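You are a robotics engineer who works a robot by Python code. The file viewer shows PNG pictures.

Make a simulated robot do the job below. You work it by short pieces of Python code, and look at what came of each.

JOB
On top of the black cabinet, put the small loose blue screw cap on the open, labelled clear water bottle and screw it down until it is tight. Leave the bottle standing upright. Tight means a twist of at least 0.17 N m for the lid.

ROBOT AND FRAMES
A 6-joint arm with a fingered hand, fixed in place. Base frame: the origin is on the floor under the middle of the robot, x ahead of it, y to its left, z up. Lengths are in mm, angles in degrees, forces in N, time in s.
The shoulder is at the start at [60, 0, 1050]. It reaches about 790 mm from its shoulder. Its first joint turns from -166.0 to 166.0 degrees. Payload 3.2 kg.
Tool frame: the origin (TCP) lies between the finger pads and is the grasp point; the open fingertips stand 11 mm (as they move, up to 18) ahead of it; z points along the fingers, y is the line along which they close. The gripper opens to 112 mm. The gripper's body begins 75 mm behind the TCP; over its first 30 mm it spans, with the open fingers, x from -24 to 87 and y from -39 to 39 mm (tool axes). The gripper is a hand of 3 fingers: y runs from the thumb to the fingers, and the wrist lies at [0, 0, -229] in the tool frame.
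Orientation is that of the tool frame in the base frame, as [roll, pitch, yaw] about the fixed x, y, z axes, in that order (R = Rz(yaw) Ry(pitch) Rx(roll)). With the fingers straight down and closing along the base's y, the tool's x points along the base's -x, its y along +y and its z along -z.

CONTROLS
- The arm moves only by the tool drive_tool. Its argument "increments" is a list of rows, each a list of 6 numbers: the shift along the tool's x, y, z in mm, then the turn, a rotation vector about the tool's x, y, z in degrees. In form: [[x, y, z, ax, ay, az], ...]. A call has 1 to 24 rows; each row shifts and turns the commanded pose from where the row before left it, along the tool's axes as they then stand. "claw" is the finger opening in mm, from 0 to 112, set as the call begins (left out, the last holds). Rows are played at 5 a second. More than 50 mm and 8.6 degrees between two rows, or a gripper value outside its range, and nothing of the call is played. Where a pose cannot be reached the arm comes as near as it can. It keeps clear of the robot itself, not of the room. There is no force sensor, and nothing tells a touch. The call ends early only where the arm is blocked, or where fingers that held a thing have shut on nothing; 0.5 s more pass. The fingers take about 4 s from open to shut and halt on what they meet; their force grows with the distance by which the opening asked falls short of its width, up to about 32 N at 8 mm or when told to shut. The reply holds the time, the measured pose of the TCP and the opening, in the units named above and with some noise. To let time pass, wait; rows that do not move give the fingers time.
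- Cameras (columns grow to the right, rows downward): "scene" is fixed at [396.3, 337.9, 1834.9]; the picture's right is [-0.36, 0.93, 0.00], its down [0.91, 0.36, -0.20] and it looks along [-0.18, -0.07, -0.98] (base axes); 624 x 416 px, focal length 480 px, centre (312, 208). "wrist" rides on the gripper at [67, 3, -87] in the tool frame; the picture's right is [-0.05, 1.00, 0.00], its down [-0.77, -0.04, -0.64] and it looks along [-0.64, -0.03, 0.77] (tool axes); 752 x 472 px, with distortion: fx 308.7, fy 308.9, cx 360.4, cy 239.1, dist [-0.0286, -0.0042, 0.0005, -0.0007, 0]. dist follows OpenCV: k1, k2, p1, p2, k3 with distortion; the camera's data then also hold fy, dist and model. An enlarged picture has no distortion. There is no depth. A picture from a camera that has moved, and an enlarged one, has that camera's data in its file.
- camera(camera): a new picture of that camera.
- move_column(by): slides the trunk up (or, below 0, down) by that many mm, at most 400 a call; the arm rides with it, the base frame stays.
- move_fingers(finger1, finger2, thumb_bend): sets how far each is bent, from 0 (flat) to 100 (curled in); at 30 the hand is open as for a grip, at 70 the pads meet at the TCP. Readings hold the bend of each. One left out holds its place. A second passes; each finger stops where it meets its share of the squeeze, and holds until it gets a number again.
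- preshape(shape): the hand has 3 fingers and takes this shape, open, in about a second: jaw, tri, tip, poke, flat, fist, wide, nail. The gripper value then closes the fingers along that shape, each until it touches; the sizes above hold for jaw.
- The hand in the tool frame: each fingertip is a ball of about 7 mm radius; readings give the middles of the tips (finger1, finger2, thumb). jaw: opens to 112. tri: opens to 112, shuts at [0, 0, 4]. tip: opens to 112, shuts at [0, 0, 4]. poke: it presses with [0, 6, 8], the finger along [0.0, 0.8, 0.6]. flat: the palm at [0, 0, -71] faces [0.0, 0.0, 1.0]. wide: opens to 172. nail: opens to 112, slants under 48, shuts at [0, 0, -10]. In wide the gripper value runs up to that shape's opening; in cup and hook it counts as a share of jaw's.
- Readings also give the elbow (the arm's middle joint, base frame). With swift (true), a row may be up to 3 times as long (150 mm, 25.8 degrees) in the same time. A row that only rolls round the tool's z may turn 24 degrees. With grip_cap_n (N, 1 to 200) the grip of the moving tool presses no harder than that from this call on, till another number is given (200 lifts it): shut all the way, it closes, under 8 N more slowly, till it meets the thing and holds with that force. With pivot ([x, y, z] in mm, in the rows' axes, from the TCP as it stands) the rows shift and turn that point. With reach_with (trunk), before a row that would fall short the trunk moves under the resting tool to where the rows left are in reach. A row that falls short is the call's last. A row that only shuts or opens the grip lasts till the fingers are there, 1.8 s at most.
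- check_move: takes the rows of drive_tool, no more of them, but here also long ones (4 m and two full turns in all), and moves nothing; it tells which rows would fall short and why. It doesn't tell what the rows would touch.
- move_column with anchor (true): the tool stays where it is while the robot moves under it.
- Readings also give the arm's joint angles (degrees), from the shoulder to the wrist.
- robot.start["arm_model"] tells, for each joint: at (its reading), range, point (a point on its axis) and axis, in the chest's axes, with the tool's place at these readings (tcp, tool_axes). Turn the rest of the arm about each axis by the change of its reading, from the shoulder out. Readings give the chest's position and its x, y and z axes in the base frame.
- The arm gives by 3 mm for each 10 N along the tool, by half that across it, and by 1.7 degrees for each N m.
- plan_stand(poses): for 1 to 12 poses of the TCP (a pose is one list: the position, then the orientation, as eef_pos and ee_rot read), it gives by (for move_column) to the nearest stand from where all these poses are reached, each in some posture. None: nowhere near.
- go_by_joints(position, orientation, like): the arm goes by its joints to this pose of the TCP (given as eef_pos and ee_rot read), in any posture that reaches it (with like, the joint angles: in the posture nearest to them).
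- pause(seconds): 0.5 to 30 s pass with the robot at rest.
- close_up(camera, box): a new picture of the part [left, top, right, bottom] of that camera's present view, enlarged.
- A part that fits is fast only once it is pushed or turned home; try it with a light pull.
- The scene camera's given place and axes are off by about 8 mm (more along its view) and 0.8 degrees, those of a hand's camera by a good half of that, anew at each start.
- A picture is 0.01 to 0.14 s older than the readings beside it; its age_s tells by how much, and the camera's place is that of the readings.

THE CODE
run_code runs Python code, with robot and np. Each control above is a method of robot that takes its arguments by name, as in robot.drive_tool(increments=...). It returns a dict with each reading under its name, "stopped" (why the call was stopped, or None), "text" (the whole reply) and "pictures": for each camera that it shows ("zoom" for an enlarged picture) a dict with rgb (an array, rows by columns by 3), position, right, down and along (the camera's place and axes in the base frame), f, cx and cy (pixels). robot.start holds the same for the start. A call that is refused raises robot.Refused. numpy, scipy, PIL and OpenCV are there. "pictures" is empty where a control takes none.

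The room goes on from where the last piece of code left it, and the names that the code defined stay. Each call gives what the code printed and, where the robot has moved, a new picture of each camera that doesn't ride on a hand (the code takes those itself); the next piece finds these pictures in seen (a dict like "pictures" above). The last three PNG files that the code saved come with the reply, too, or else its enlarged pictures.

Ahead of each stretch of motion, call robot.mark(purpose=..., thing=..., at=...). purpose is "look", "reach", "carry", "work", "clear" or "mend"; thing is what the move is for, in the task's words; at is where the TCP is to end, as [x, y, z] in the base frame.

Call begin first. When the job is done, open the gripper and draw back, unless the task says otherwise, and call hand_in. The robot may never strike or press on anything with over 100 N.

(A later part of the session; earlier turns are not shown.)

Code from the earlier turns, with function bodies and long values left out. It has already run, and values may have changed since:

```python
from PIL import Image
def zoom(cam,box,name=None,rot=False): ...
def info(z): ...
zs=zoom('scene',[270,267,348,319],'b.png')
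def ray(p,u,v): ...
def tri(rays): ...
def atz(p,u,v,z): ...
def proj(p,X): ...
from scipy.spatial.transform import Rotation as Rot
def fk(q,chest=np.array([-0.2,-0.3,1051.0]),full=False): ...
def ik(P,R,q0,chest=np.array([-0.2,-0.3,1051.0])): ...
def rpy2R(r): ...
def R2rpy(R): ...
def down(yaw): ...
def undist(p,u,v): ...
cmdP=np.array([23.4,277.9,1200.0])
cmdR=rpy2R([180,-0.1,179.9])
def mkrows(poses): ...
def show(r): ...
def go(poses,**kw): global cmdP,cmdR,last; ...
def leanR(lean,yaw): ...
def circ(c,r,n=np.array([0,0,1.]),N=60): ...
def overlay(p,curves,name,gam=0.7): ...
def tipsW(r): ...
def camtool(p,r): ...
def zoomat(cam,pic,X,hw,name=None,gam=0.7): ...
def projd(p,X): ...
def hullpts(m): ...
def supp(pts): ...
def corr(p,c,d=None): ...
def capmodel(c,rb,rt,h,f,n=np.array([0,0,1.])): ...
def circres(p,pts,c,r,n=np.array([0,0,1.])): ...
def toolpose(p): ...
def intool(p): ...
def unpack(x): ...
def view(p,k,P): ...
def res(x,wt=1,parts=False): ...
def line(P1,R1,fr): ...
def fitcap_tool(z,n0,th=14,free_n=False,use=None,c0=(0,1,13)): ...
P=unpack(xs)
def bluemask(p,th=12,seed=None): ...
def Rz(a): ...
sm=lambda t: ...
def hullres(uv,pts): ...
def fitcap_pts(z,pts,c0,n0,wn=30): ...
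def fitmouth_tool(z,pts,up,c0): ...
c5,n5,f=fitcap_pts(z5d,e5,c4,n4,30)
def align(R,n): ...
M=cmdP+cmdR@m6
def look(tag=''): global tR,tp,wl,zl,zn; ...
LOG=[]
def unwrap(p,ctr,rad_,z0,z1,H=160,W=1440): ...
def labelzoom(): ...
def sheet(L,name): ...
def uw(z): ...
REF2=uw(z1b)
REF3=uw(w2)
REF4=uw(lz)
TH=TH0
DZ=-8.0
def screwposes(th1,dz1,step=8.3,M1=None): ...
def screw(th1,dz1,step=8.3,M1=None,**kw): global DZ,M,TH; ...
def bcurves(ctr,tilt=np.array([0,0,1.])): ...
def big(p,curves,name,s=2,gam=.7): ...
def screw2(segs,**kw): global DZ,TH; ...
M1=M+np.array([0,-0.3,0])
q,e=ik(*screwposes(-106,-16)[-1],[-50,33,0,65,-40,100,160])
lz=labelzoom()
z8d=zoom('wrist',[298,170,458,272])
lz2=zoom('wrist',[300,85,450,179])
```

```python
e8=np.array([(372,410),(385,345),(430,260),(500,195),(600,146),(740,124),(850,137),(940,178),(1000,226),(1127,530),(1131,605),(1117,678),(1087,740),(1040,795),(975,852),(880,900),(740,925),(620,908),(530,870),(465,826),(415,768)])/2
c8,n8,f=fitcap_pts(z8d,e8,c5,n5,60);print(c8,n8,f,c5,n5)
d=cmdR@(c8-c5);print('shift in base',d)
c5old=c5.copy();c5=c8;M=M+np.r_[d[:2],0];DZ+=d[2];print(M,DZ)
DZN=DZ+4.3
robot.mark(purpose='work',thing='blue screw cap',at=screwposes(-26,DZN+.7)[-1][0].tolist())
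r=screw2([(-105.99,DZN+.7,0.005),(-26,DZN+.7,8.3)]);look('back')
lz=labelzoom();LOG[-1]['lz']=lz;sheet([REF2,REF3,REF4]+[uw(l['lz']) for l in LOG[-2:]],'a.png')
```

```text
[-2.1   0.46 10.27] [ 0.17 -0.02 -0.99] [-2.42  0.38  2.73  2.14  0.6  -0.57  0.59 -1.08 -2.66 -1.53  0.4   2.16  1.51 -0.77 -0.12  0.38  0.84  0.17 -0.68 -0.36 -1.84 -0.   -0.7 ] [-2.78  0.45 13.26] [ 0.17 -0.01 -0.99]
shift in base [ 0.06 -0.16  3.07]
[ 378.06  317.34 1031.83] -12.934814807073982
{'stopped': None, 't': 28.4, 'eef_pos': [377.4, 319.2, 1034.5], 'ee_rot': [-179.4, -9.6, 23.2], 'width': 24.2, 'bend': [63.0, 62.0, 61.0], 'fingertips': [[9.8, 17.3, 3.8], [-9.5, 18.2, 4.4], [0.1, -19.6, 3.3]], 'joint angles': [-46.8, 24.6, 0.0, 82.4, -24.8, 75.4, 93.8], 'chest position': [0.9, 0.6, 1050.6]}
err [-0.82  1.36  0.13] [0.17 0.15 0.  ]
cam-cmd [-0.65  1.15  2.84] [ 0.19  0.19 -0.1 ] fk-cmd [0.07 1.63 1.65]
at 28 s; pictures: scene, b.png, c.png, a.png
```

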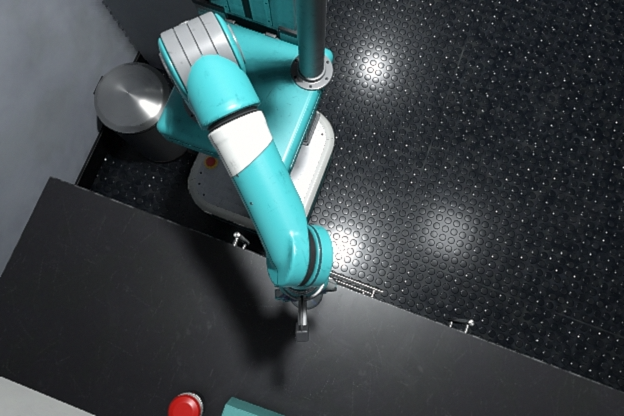

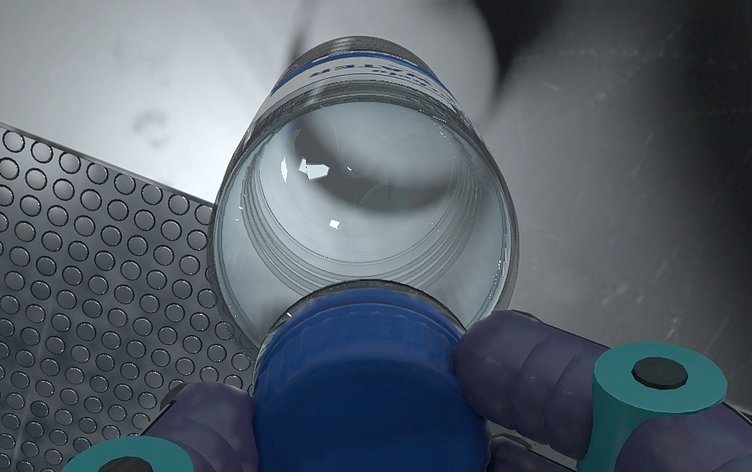

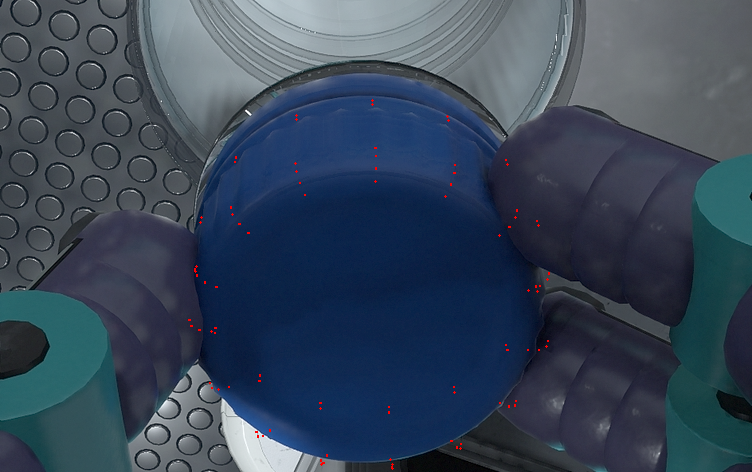

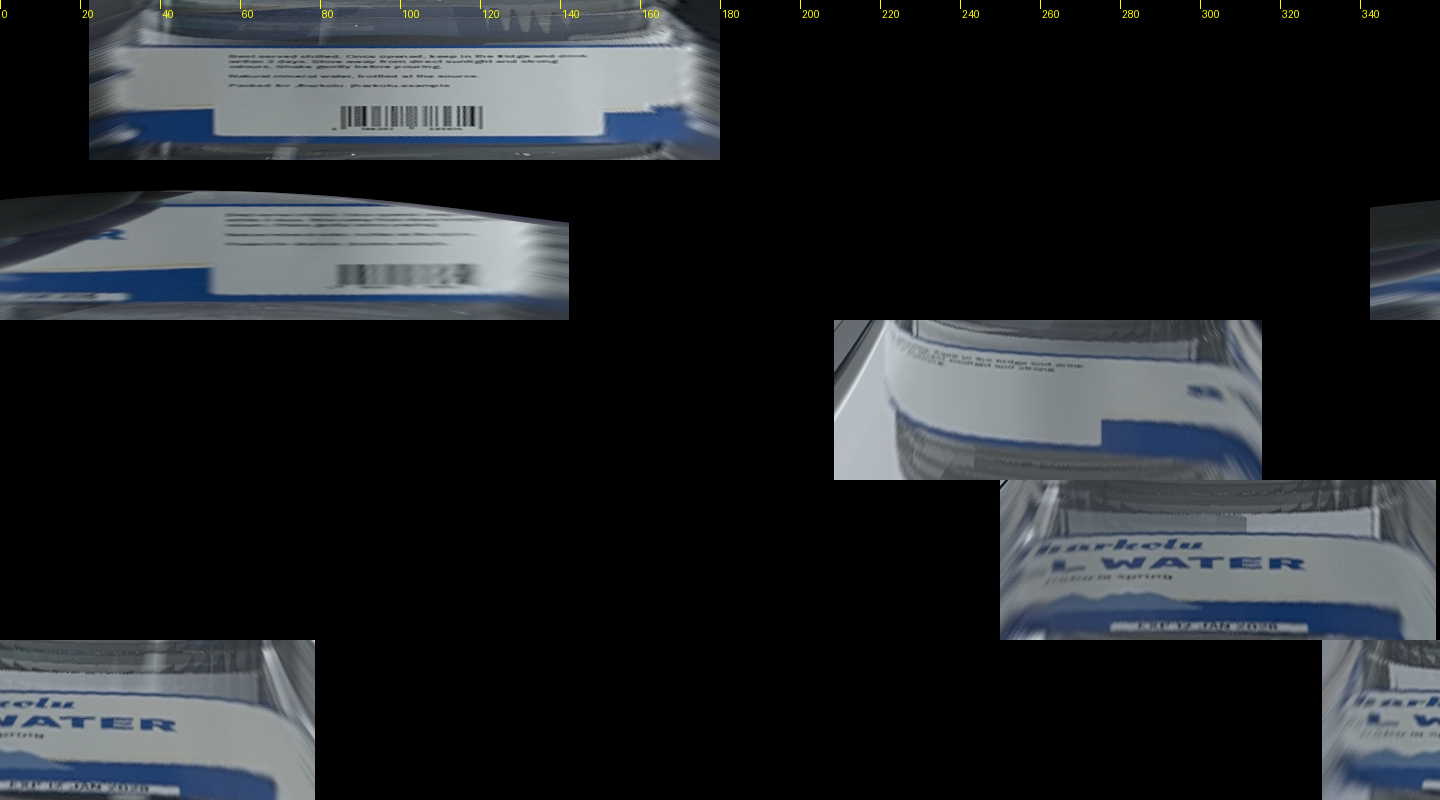

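```python
robot.mark(purpose='work',thing='blue screw cap',at=screwposes(-51,-18.7)[-1][0].tolist())
R_=cmdR;ps=[(M+[0,0,dz]-R_@c5,R_) for dz in (-8.5,-10,-12.5,-15,-17,-18.5)]
r=go(ps,claw=0,grip_cap_n=200);DZ=-18.5;look('pressed');LOG[-1]['lz']=labelzoom()
r=screw(-51,-18.8,step=4.2);look('tight1')
lz=labelzoom();LOG[-1]['lz']=lz;sheet([REF3]+[uw(l['lz']) for l in LOG[-4:]],'a.png')
overlay(corr(intool(LOG[-2]['zn']),P['cw']),[capmodel(c5,*P['cp'],n5)[::4]],'b.png')
```

```text
{'stopped': None, 't': 29.7, 'eef_pos': [375.5, 318.7, 1032.1], 'ee_rot': [-179.3, -10.0, 23.2], 'width': 25.4, 'bend': [63.0, 63.0, 61.0], 'fingertips': [[9.6, 17.3, 3.0], [-10.2, 17.8, 3.4], [0.3, -18.9, 3.3]], 'joint angles': [-46.9, 24.7, 0.0, 83.2, -24.4, 74.0, 94.4], 'chest position': [-0.6, -0.5, 1049.7]}
err [-2.72  0.86  8.29] [ 0.42 -0.18  0.02]
cam-cmd [-0.54 -0.31  9.11] [ 0.49 -0.06 -0.12] fk-cmd [-1.42  1.45  7.13]
{'stopped': None, 't': 31.2, 'eef_pos': [374.5, 317.9, 1032.1], 'ee_rot': [-179.1, -10.1, -1.4], 'width': 25.8, 'bend': [63.0, 63.0, 61.0], 'fingertips': [[9.6, 17.3, 3.0], [-10.1, 18.3, 2.9], [0.3, -18.9, 3.3]], 'joint angles': [-48.8, 26.2, 0.0, 80.9, -29.9, 77.9, 120.9], 'chest position': [-0.9, -0.7, 1049.5]}
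err [-3.92  0.18  8.59] [ 0.5  -0.45  0.45]
cam-cmd [-1.45 -1.14  9.82] [ 0.57 -0.48  0.38] fk-cmd [-2.15  0.41  6.88]
at 31 s; pictures: scene, c.png, a.png, b.png
```

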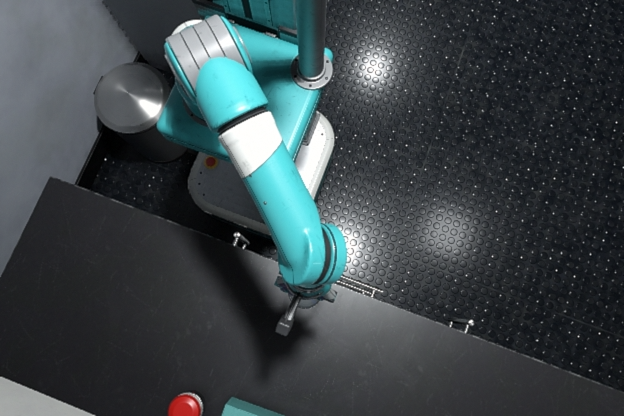

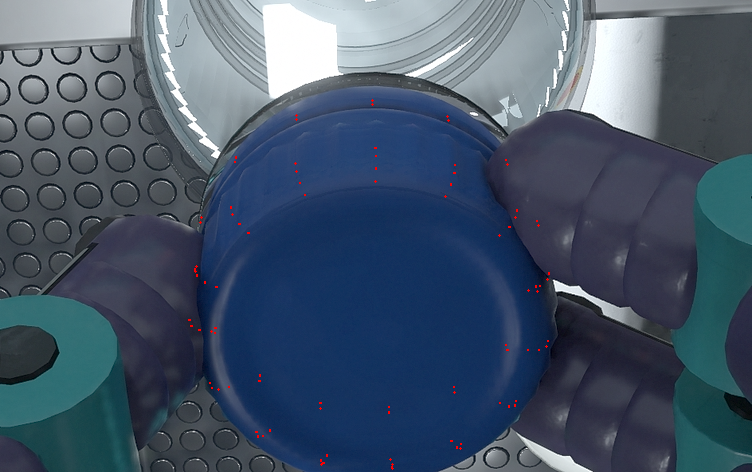

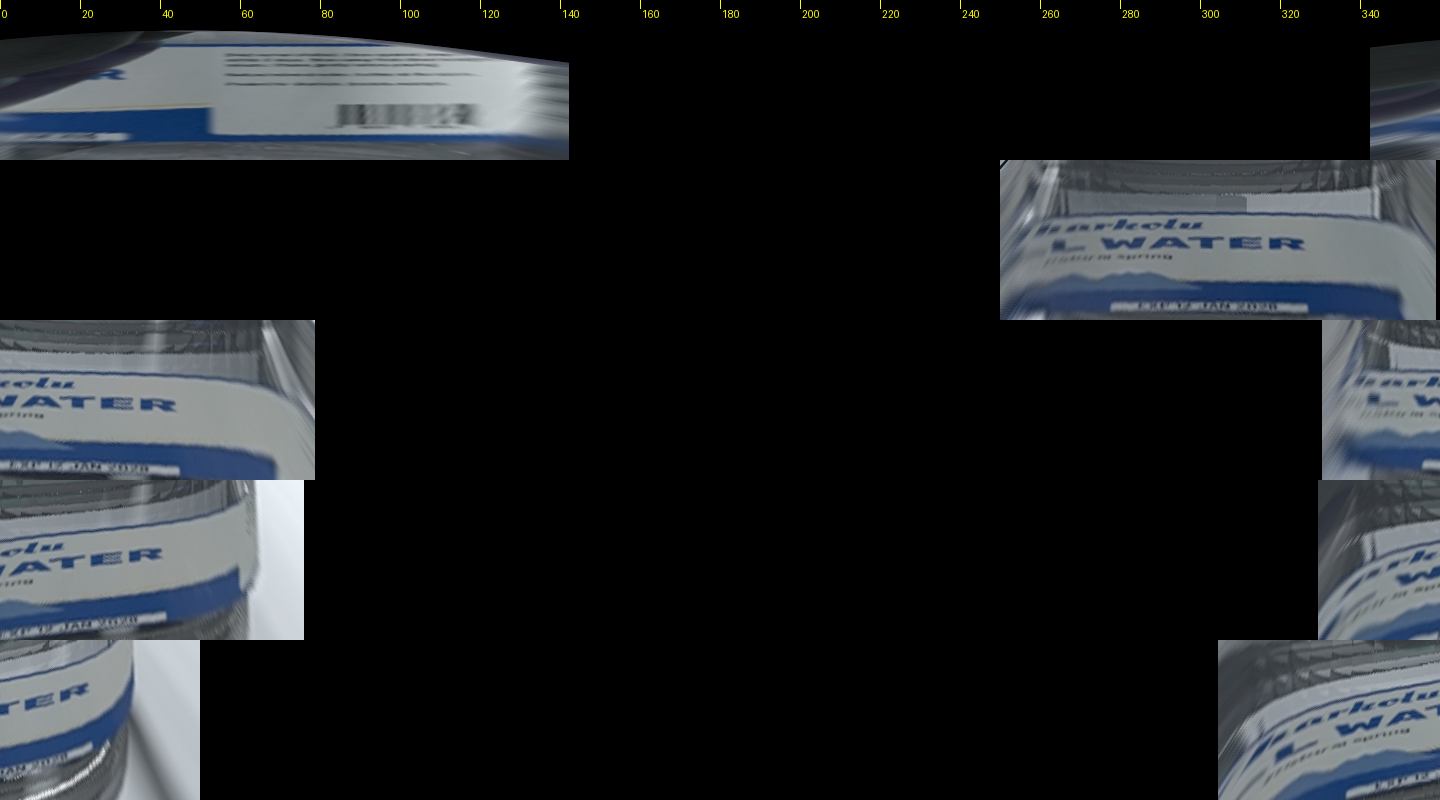

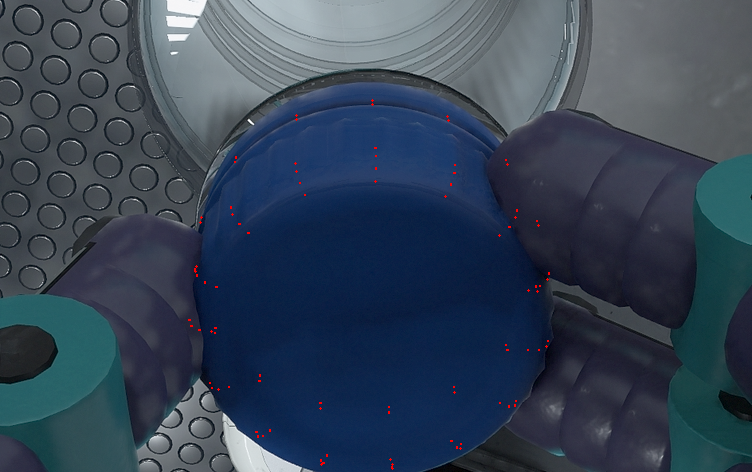

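```python
lz3=zoom('wrist',[300,85,450,179]);big(corr(lz3,P['cw']),bcurves([376.85,318.5]),'a.png')
z9d=zoom('wrist',[298,173,458,275]);big(corr(intool(z9d),P['cw']),[],'b.png',gam=.55)
im=np.vstack([l['lz']['rgb'][90:330] for l in LOG[-4:]]);Image.fromarray((255*(im/255.)**.7).astype(np.uint8)).save('c.png')
```

```text
at 31 s; pictures: a.png, b.png, c.png
```

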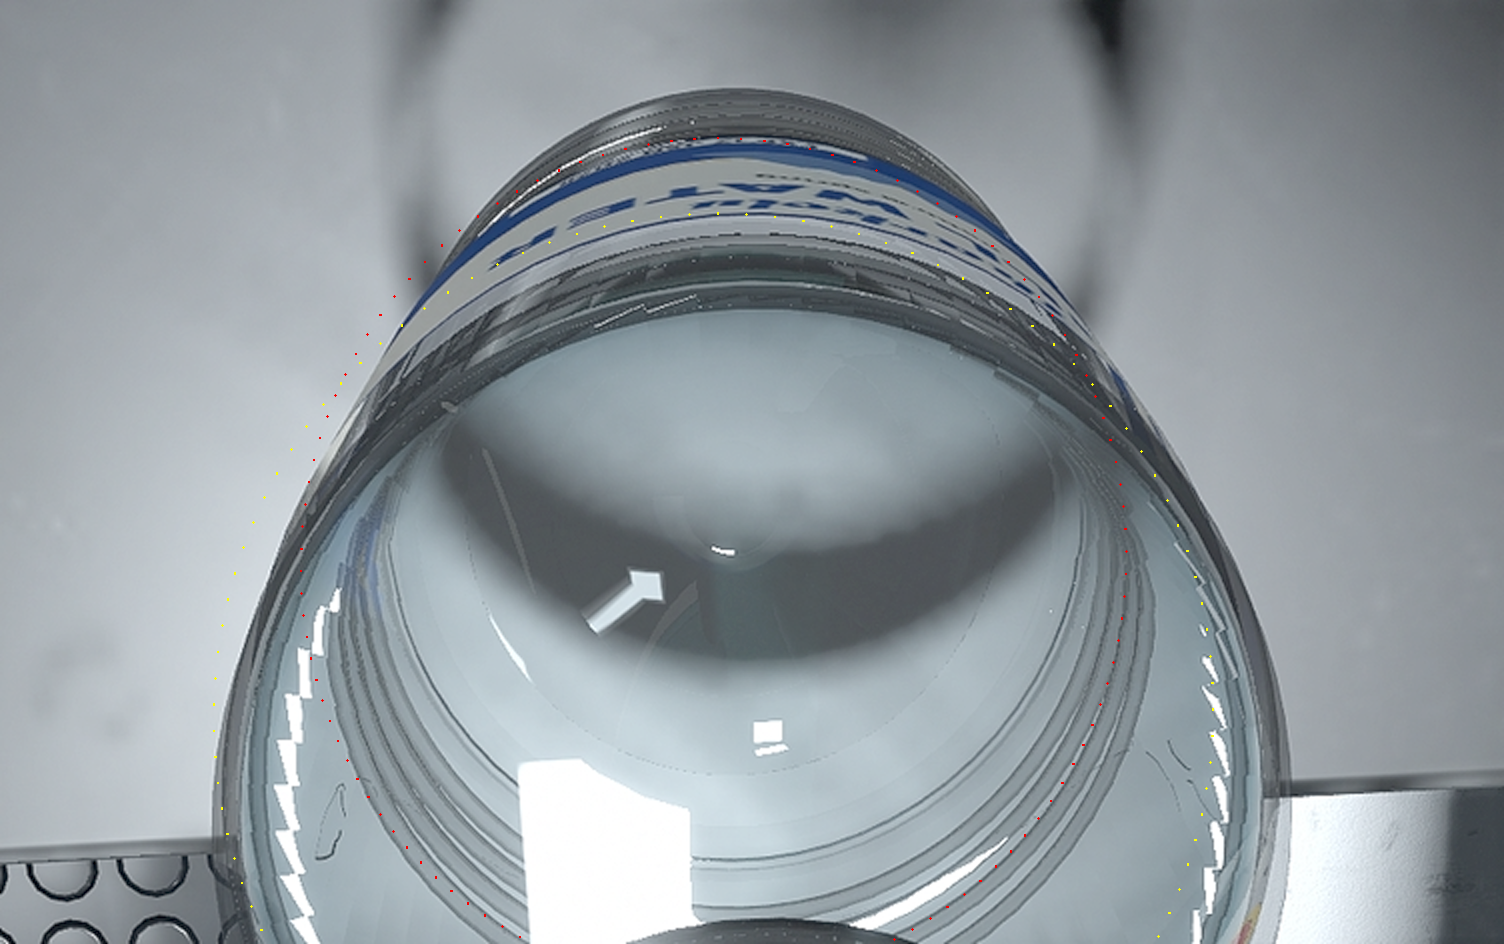

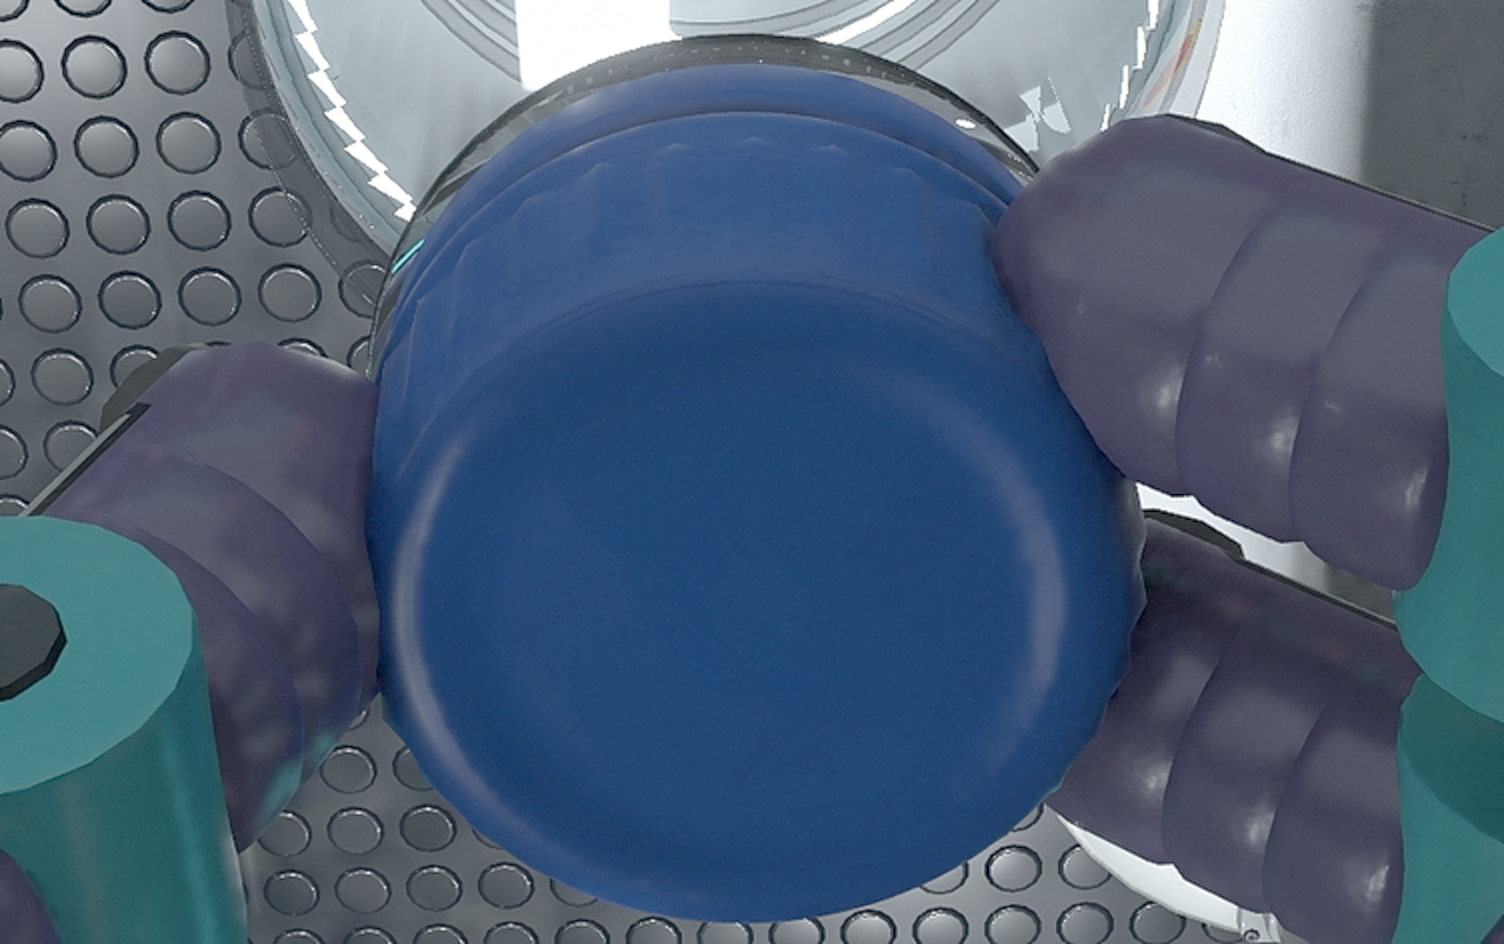

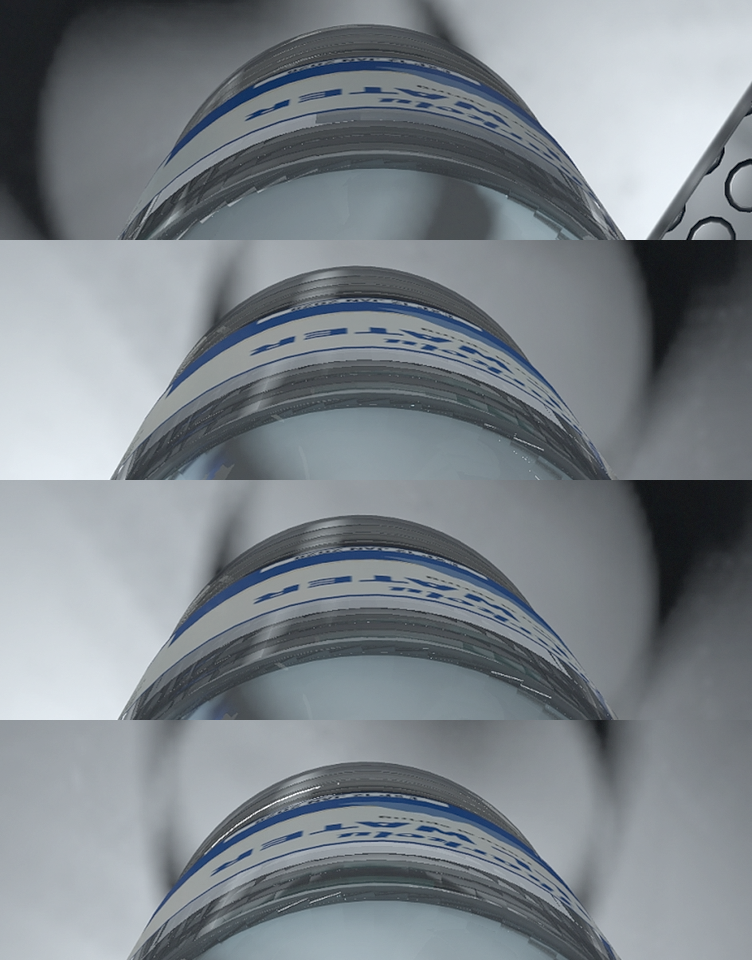

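```python
def jac(q):
    idx=[0,1,3,4,5,6];p0,R0=fk(q);J=[]
    for i in idx:
        qq=np.array(q,float);qq[i]+=0.01;p,R=fk(qq);J.append(np.r_[(p-p0)/1000,Rot.from_matrix(R@R0.T).as_rotvec()]/np.radians(0.01))
    return np.array(J).T
for l in LOG:
    qm=np.array(l['r']['joint angles']);qc,e=ik(l['P']+np.array([-0.6,0.6,1.7]),l['R'],qm)
    J=jac(qm);tp_,tR_=toolpose(l['w'])
    print(l['tag'].ljust(8),'dq',(qm-qc)[[0,1,3,4,5,6]],'tau/10N',J.T@[0,0,10,0,0,0])
    print('      tool rot err cam',np.degrees(Rot.from_matrix(l['R'].T@tR_).as_rotvec()),'eef',np.degrees(Rot.from_matrix(l['R'].T@rpy2R(l['r']['ee_rot'])).as_rotvec()),'fk',np.degrees(Rot.from_matrix(l['R'].T@fk(qm)[1]).as_rotvec()), 'pos',l['R'].T@(tp_-l['P']))
print(last['text'])
```

```text
set      dq [ 0.03 -0.17  0.12  0.35 -0.15  0.12] tau/10N [-0.   -4.5  -2.32 -0.2   0.11  0.  ]
      tool rot err cam [-0.11 -0.35  0.14] eef [ 0.03 -0.37 -0.06] fk [-0.16 -0.27  0.06] pos [-0.65  1.1  -3.01]
50       dq [ 0.01 -0.07 -0.06 -0.12 -0.15  0.15] tau/10N [-0.   -4.49 -2.81  0.32 -0.03  0.  ]
      tool rot err cam [-0.18 -0.04  0.09] eef [-0.17 -0.17 -0.06] fk [-0.3  -0.02  0.03] pos [ 1.41  0.   -1.85]
-10      dq [-0.12  0.16 -0.9  -0.45  1.   -0.33] tau/10N [-0.   -4.52 -2.98 -0.03 -0.32  0.  ]
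      tool rot err cam [-0.13 -0.08  0.04] eef [-0.15 -0.17 -0.16] fk [-0.09 -0.06 -0.15] pos [ 1.3  -1.64 -5.04]
-106     dq [-0.04 -0.34 -0.16  0.03 -0.   -0.17] tau/10N [-0.   -4.49 -2.55 -0.36 -0.09  0.  ]
      tool rot err cam [ 0.49 -0.28 -0.01] eef [ 0.47 -0.17 -0.26] fk [ 0.47 -0.17 -0.13] pos [ 0.26  0.51 -6.67]
back     dq [ 0.07 -0.12  0.11  0.29 -0.1  -0.07] tau/10N [-0.   -4.5  -2.96 -0.12 -0.33  0.  ]
      tool rot err cam [ 0.22 -0.1   0.14] eef [ 0.22 -0.07  0.04] fk [ 0.23 -0.02  0.07] pos [ 0.33 -1.33 -2.81]
pressed  dq [-0.03 -0.42 -0.79 -0.12  1.08 -0.52] tau/10N [-0.   -4.5  -2.96 -0.13 -0.34  0.  ]
      tool rot err cam [0.41 0.25 0.18] eef [0.32 0.33 0.03] fk [ 0.31  0.22 -0.  ] pos [ 0.92  0.02 -9.08]
tight1   dq [-0.09 -0.87  0.   -0.06  0.24 -0.47] tau/10N [-0.   -4.49 -2.88 -0.27 -0.31  0.  ]
      tool rot err cam [ 0.64  0.46 -0.28] eef [ 0.58  0.43 -0.36] fk [ 0.53  0.42 -0.36] pos [ 0.26  1.11 -9.93]
t: 31.2
eef_pos: [374.5, 317.9, 1032.1]
ee_rot: [-179.1, -10.1, -1.4]
width: 25.8
shape: jaw
bend: [63.0, 63.0, 61.0]
fingertips: [[9.6, 17.3, 3.0], [-10.1, 18.3, 2.9], [0.3, -18.9, 3.3]]
joint angles: [-48.8, 26.2, 0.0, 80.9, -29.9, 77.9, 120.9]
elbow: [165.4, 123.0, 1301.5]
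joints allow a turn about the tool's z of: [50.0, -290.0]
trunk travel left (down, up): [-533.0, 57.0]
chest position: [-0.9, -0.7, 1049.5]
chest axes: [[1.0, 0.0, 0.0013], [0.0, 1.0, 0.001], [-0.0013, -0.001, 1.0]]
at 31 s; pictures: none, as the robot has not moved
```

```python
R_=cmdR;P0=cmdP.copy();P1=P0+np.array([-0.8,-1.0,9.3]);P2=P1+np.array([-25,-20,100.])
print(robot.check_move(increments=mkrows([(P1,R_),(P2,R_)]))['text'])
robot.mark(purpose='clear',thing='blue screw cap',at=P2.tolist())
r=go([(P0+(P1-P0)*f,R_) for f in (.3,.6,.85,1)])
r=go([(P1,R_)]+[(P1+np.array([-25*a,-20*a,100*b]),R_) for a,b in [(0,.08),(0,.25),(.2,.5),(.55,.75),(.85,.92),(1,1)]],claw=60)
wf=robot.camera(camera='wrist')['pictures']['wrist'];overlay(wf,[],'a.png')
zf=zoomat('wrist',corr(wf,P['cw']),np.array([376.5,317,980]),110);overlay(corr(zf,P['cw']),[circ(np.array([376.85,318.5,1033]),15.6)[::3]],'b.png')
sheet([REF2,REF3,uw(zf)],'c.png')
```

```text
every row is in reach
fingertips at the last pose, as now bent (base frame): [[361.0, 281.0, 1132.0], [342.0, 280.0, 1128.0], [353.0, 317.0, 1130.0]]
{'stopped': None, 't': 32.2, 'eef_pos': [375.3, 318.7, 1034.2], 'ee_rot': [-179.3, -9.8, -1.7], 'width': 25.4, 'bend': [63.0, 63.0, 61.0], 'fingertips': [[9.6, 17.3, 3.0], [-10.1, 18.3, 2.9], [0.3, -18.9, 3.3]], 'joint angles': [-48.8, 26.2, 0.0, 80.3, -30.2, 79.2, 120.6], 'chest position': [0.4, -0.5, 1050.4]}
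err [-2.32  1.98  1.39] [ 0.31 -0.14  0.12]
{'stopped': None, 't': 35.0, 'eef_pos': [350.2, 297.9, 1134.9], 'ee_rot': [-179.3, -9.9, -1.7], 'width': 58.5, 'bend': [49.0, 49.0, 50.0], 'fingertips': [[10.0, 36.1, 3.5], [-10.5, 36.3, 4.0], [-0.8, -37.0, 3.0]], 'joint angles': [-49.6, 19.0, 0.0, 69.6, -39.0, 102.1, 109.9], 'chest position': [0.6, -0.4, 1050.5]}
err [-2.42  1.18  2.09] [ 0.31 -0.24  0.12]
at 35 s; pictures: scene, a.png, b.png, c.png
```

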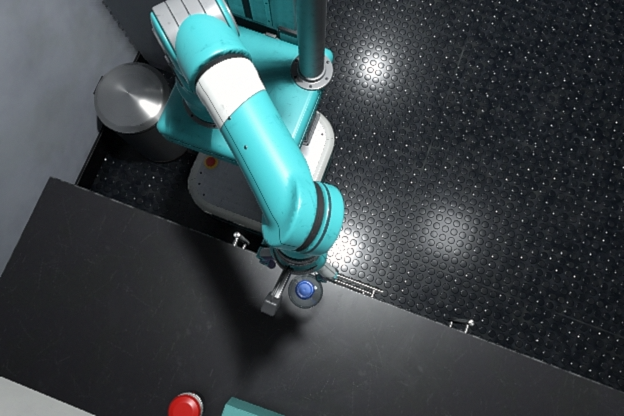

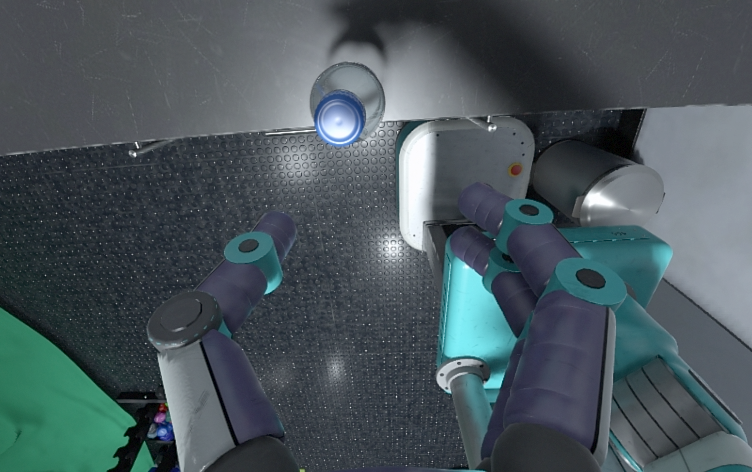

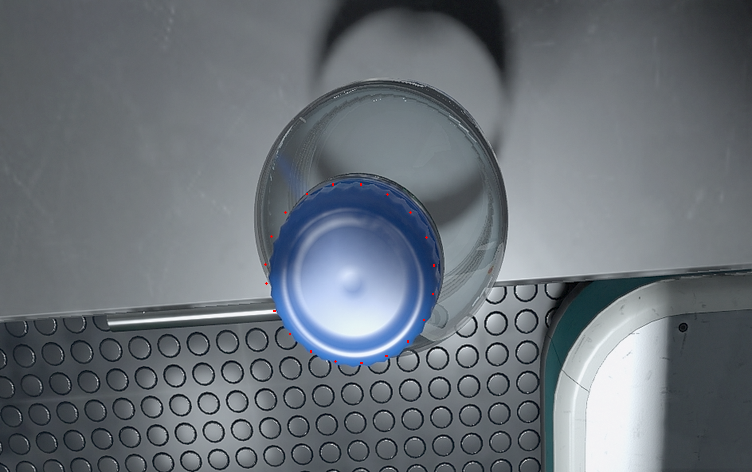

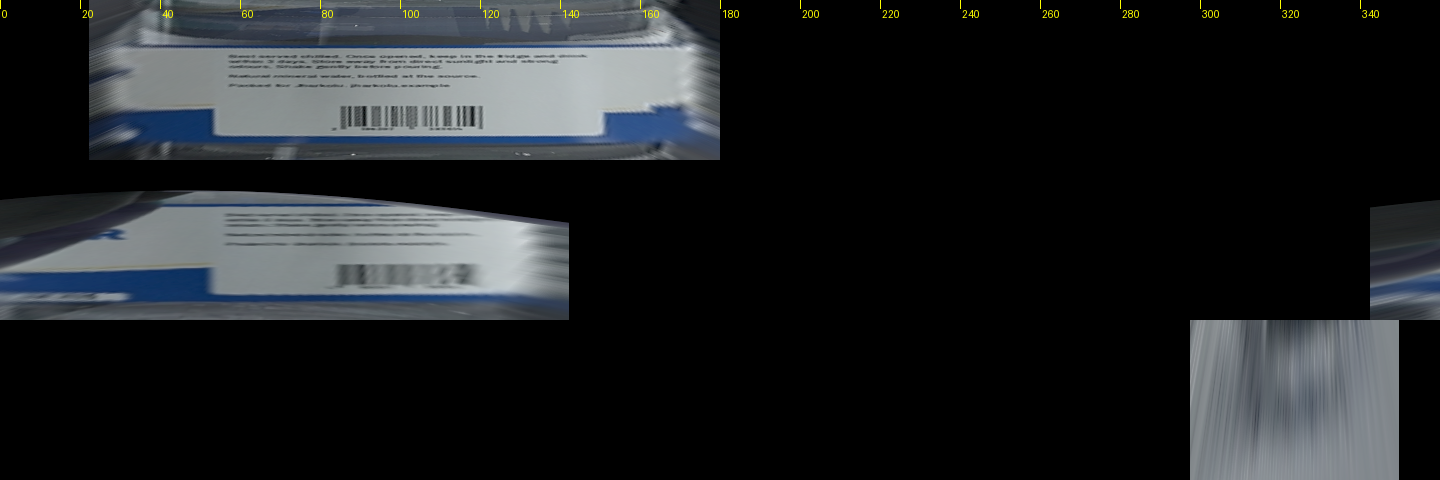

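```python
LOG.append(dict(tag='free',w=wf,P=cmdP.copy(),R=cmdR.copy(),r=last))
for l in LOG:
    qm=np.array(l['r']['joint angles']);tp_,tR_=toolpose(l['w']);C=np.array(l['r']['chest axes']).T
    pf,Rf=fk(qm,np.zeros(3))
    e=lambda R:np.degrees(Rot.from_matrix(R@l['R'].T).as_rotvec())
    print(l['tag'].ljust(8),'cam',e(tR_),'eef',e(rpy2R(l['r']['ee_rot'])),'fk',e(Rf),'chest',np.degrees(Rot.from_matrix(C).as_rotvec()),'| cam',tp_-l['P'],'eef',np.array(l['r']['eef_pos'])-l['P'],'fk',C@pf+np.array(l['r']['chest position'])-l['P'])
se=zoom('scene',[270,267,348,319]);Image.fromarray(np.hstack([zs['rgb'],se['rgb']])).save('a.png')
```

```text
set      cam [ 0.36  0.02 -0.15] eef [ 0.36 -0.09  0.07] fk [ 0.29  0.09 -0.09] chest [ 0.   -0.01 -0.01] | cam [-0.89  1.33  2.85] eef [0.28 1.38 1.73] fk [-1.2   1.    2.54]
50       cam [-0.02 -0.17 -0.11] eef [-0.14 -0.2   0.04] fk [ 0.03 -0.29 -0.08] chest [ 0.   -0.01  0.  ] | cam [-0.16  1.07  2.06] eef [-0.86  1.05  0.63] fk [0.39 0.41 2.65]
-10      cam [-0.15 -0.01 -0.06] eef [-0.24  0.02  0.14] fk [-0.12 -0.03  0.13] chest [ 0.02 -0.03  0.  ] | cam [-0.68  1.52  5.2 ] eef [0.23 1.9  3.73] fk [-0.56  1.35  4.99]
-106     cam [ 0.5  -0.25  0.1 ] eef [ 0.37 -0.26  0.34] fk [ 0.38 -0.28  0.21] chest [ 0.02 -0.04  0.01] | cam [-0.94  0.42  6.62] eef [-1.38  0.73  3.73] fk [-0.64  1.16  5.41]
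back     cam [ 0.19  0.19 -0.1 ] eef [0.17 0.15 0.  ] fk [ 0.22  0.11 -0.03] chest [0.   0.01 0.  ] | cam [-0.65  1.15  2.84] eef [-0.82  1.36  0.13] fk [0.07 1.63 1.61]
pressed  cam [ 0.49 -0.06 -0.12] eef [ 0.42 -0.18  0.02] fk [ 0.36 -0.08  0.05] chest [ 0.05 -0.06 -0.  ] | cam [-0.54 -0.31  9.11] eef [-2.72  0.86  8.29] fk [-1.4   1.46  7.77]
tight1   cam [ 0.57 -0.48  0.38] eef [ 0.5  -0.45  0.45] fk [ 0.45 -0.43  0.44] chest [ 0.06 -0.07 -0.  ] | cam [-1.45 -1.14  9.82] eef [-3.92  0.18  8.59] fk [-2.12  0.43  7.69]
free     cam [ 0.43 -0.19 -0.21] eef [ 0.31 -0.24  0.12] fk [ 0.38 -0.2  -0.03] chest [-0.01  0.    0.  ] | cam [-0.88  1.15  1.67] eef [-2.42  1.18  2.09] fk [-0.87  0.62  1.28]
at 35 s; pictures: a.png
```

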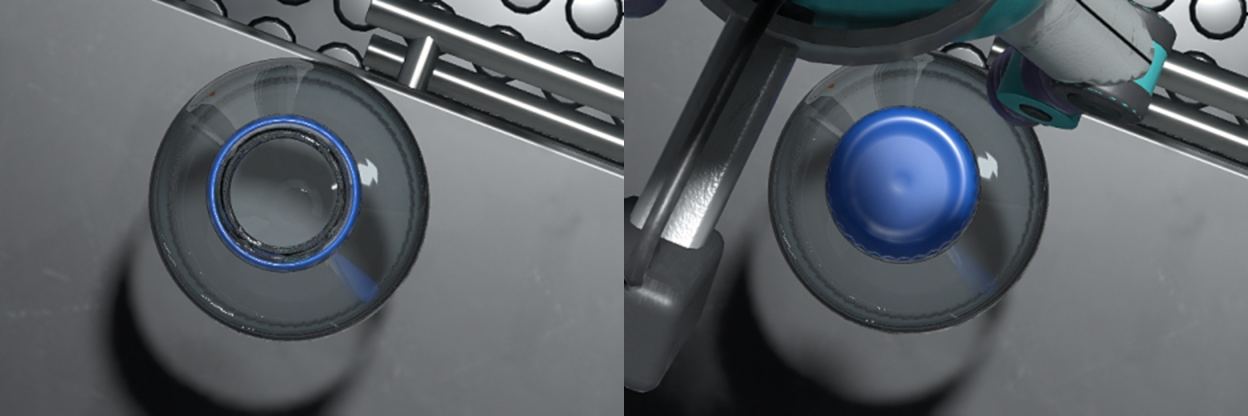

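Request:
hand_in()

```text
Handed in.
```

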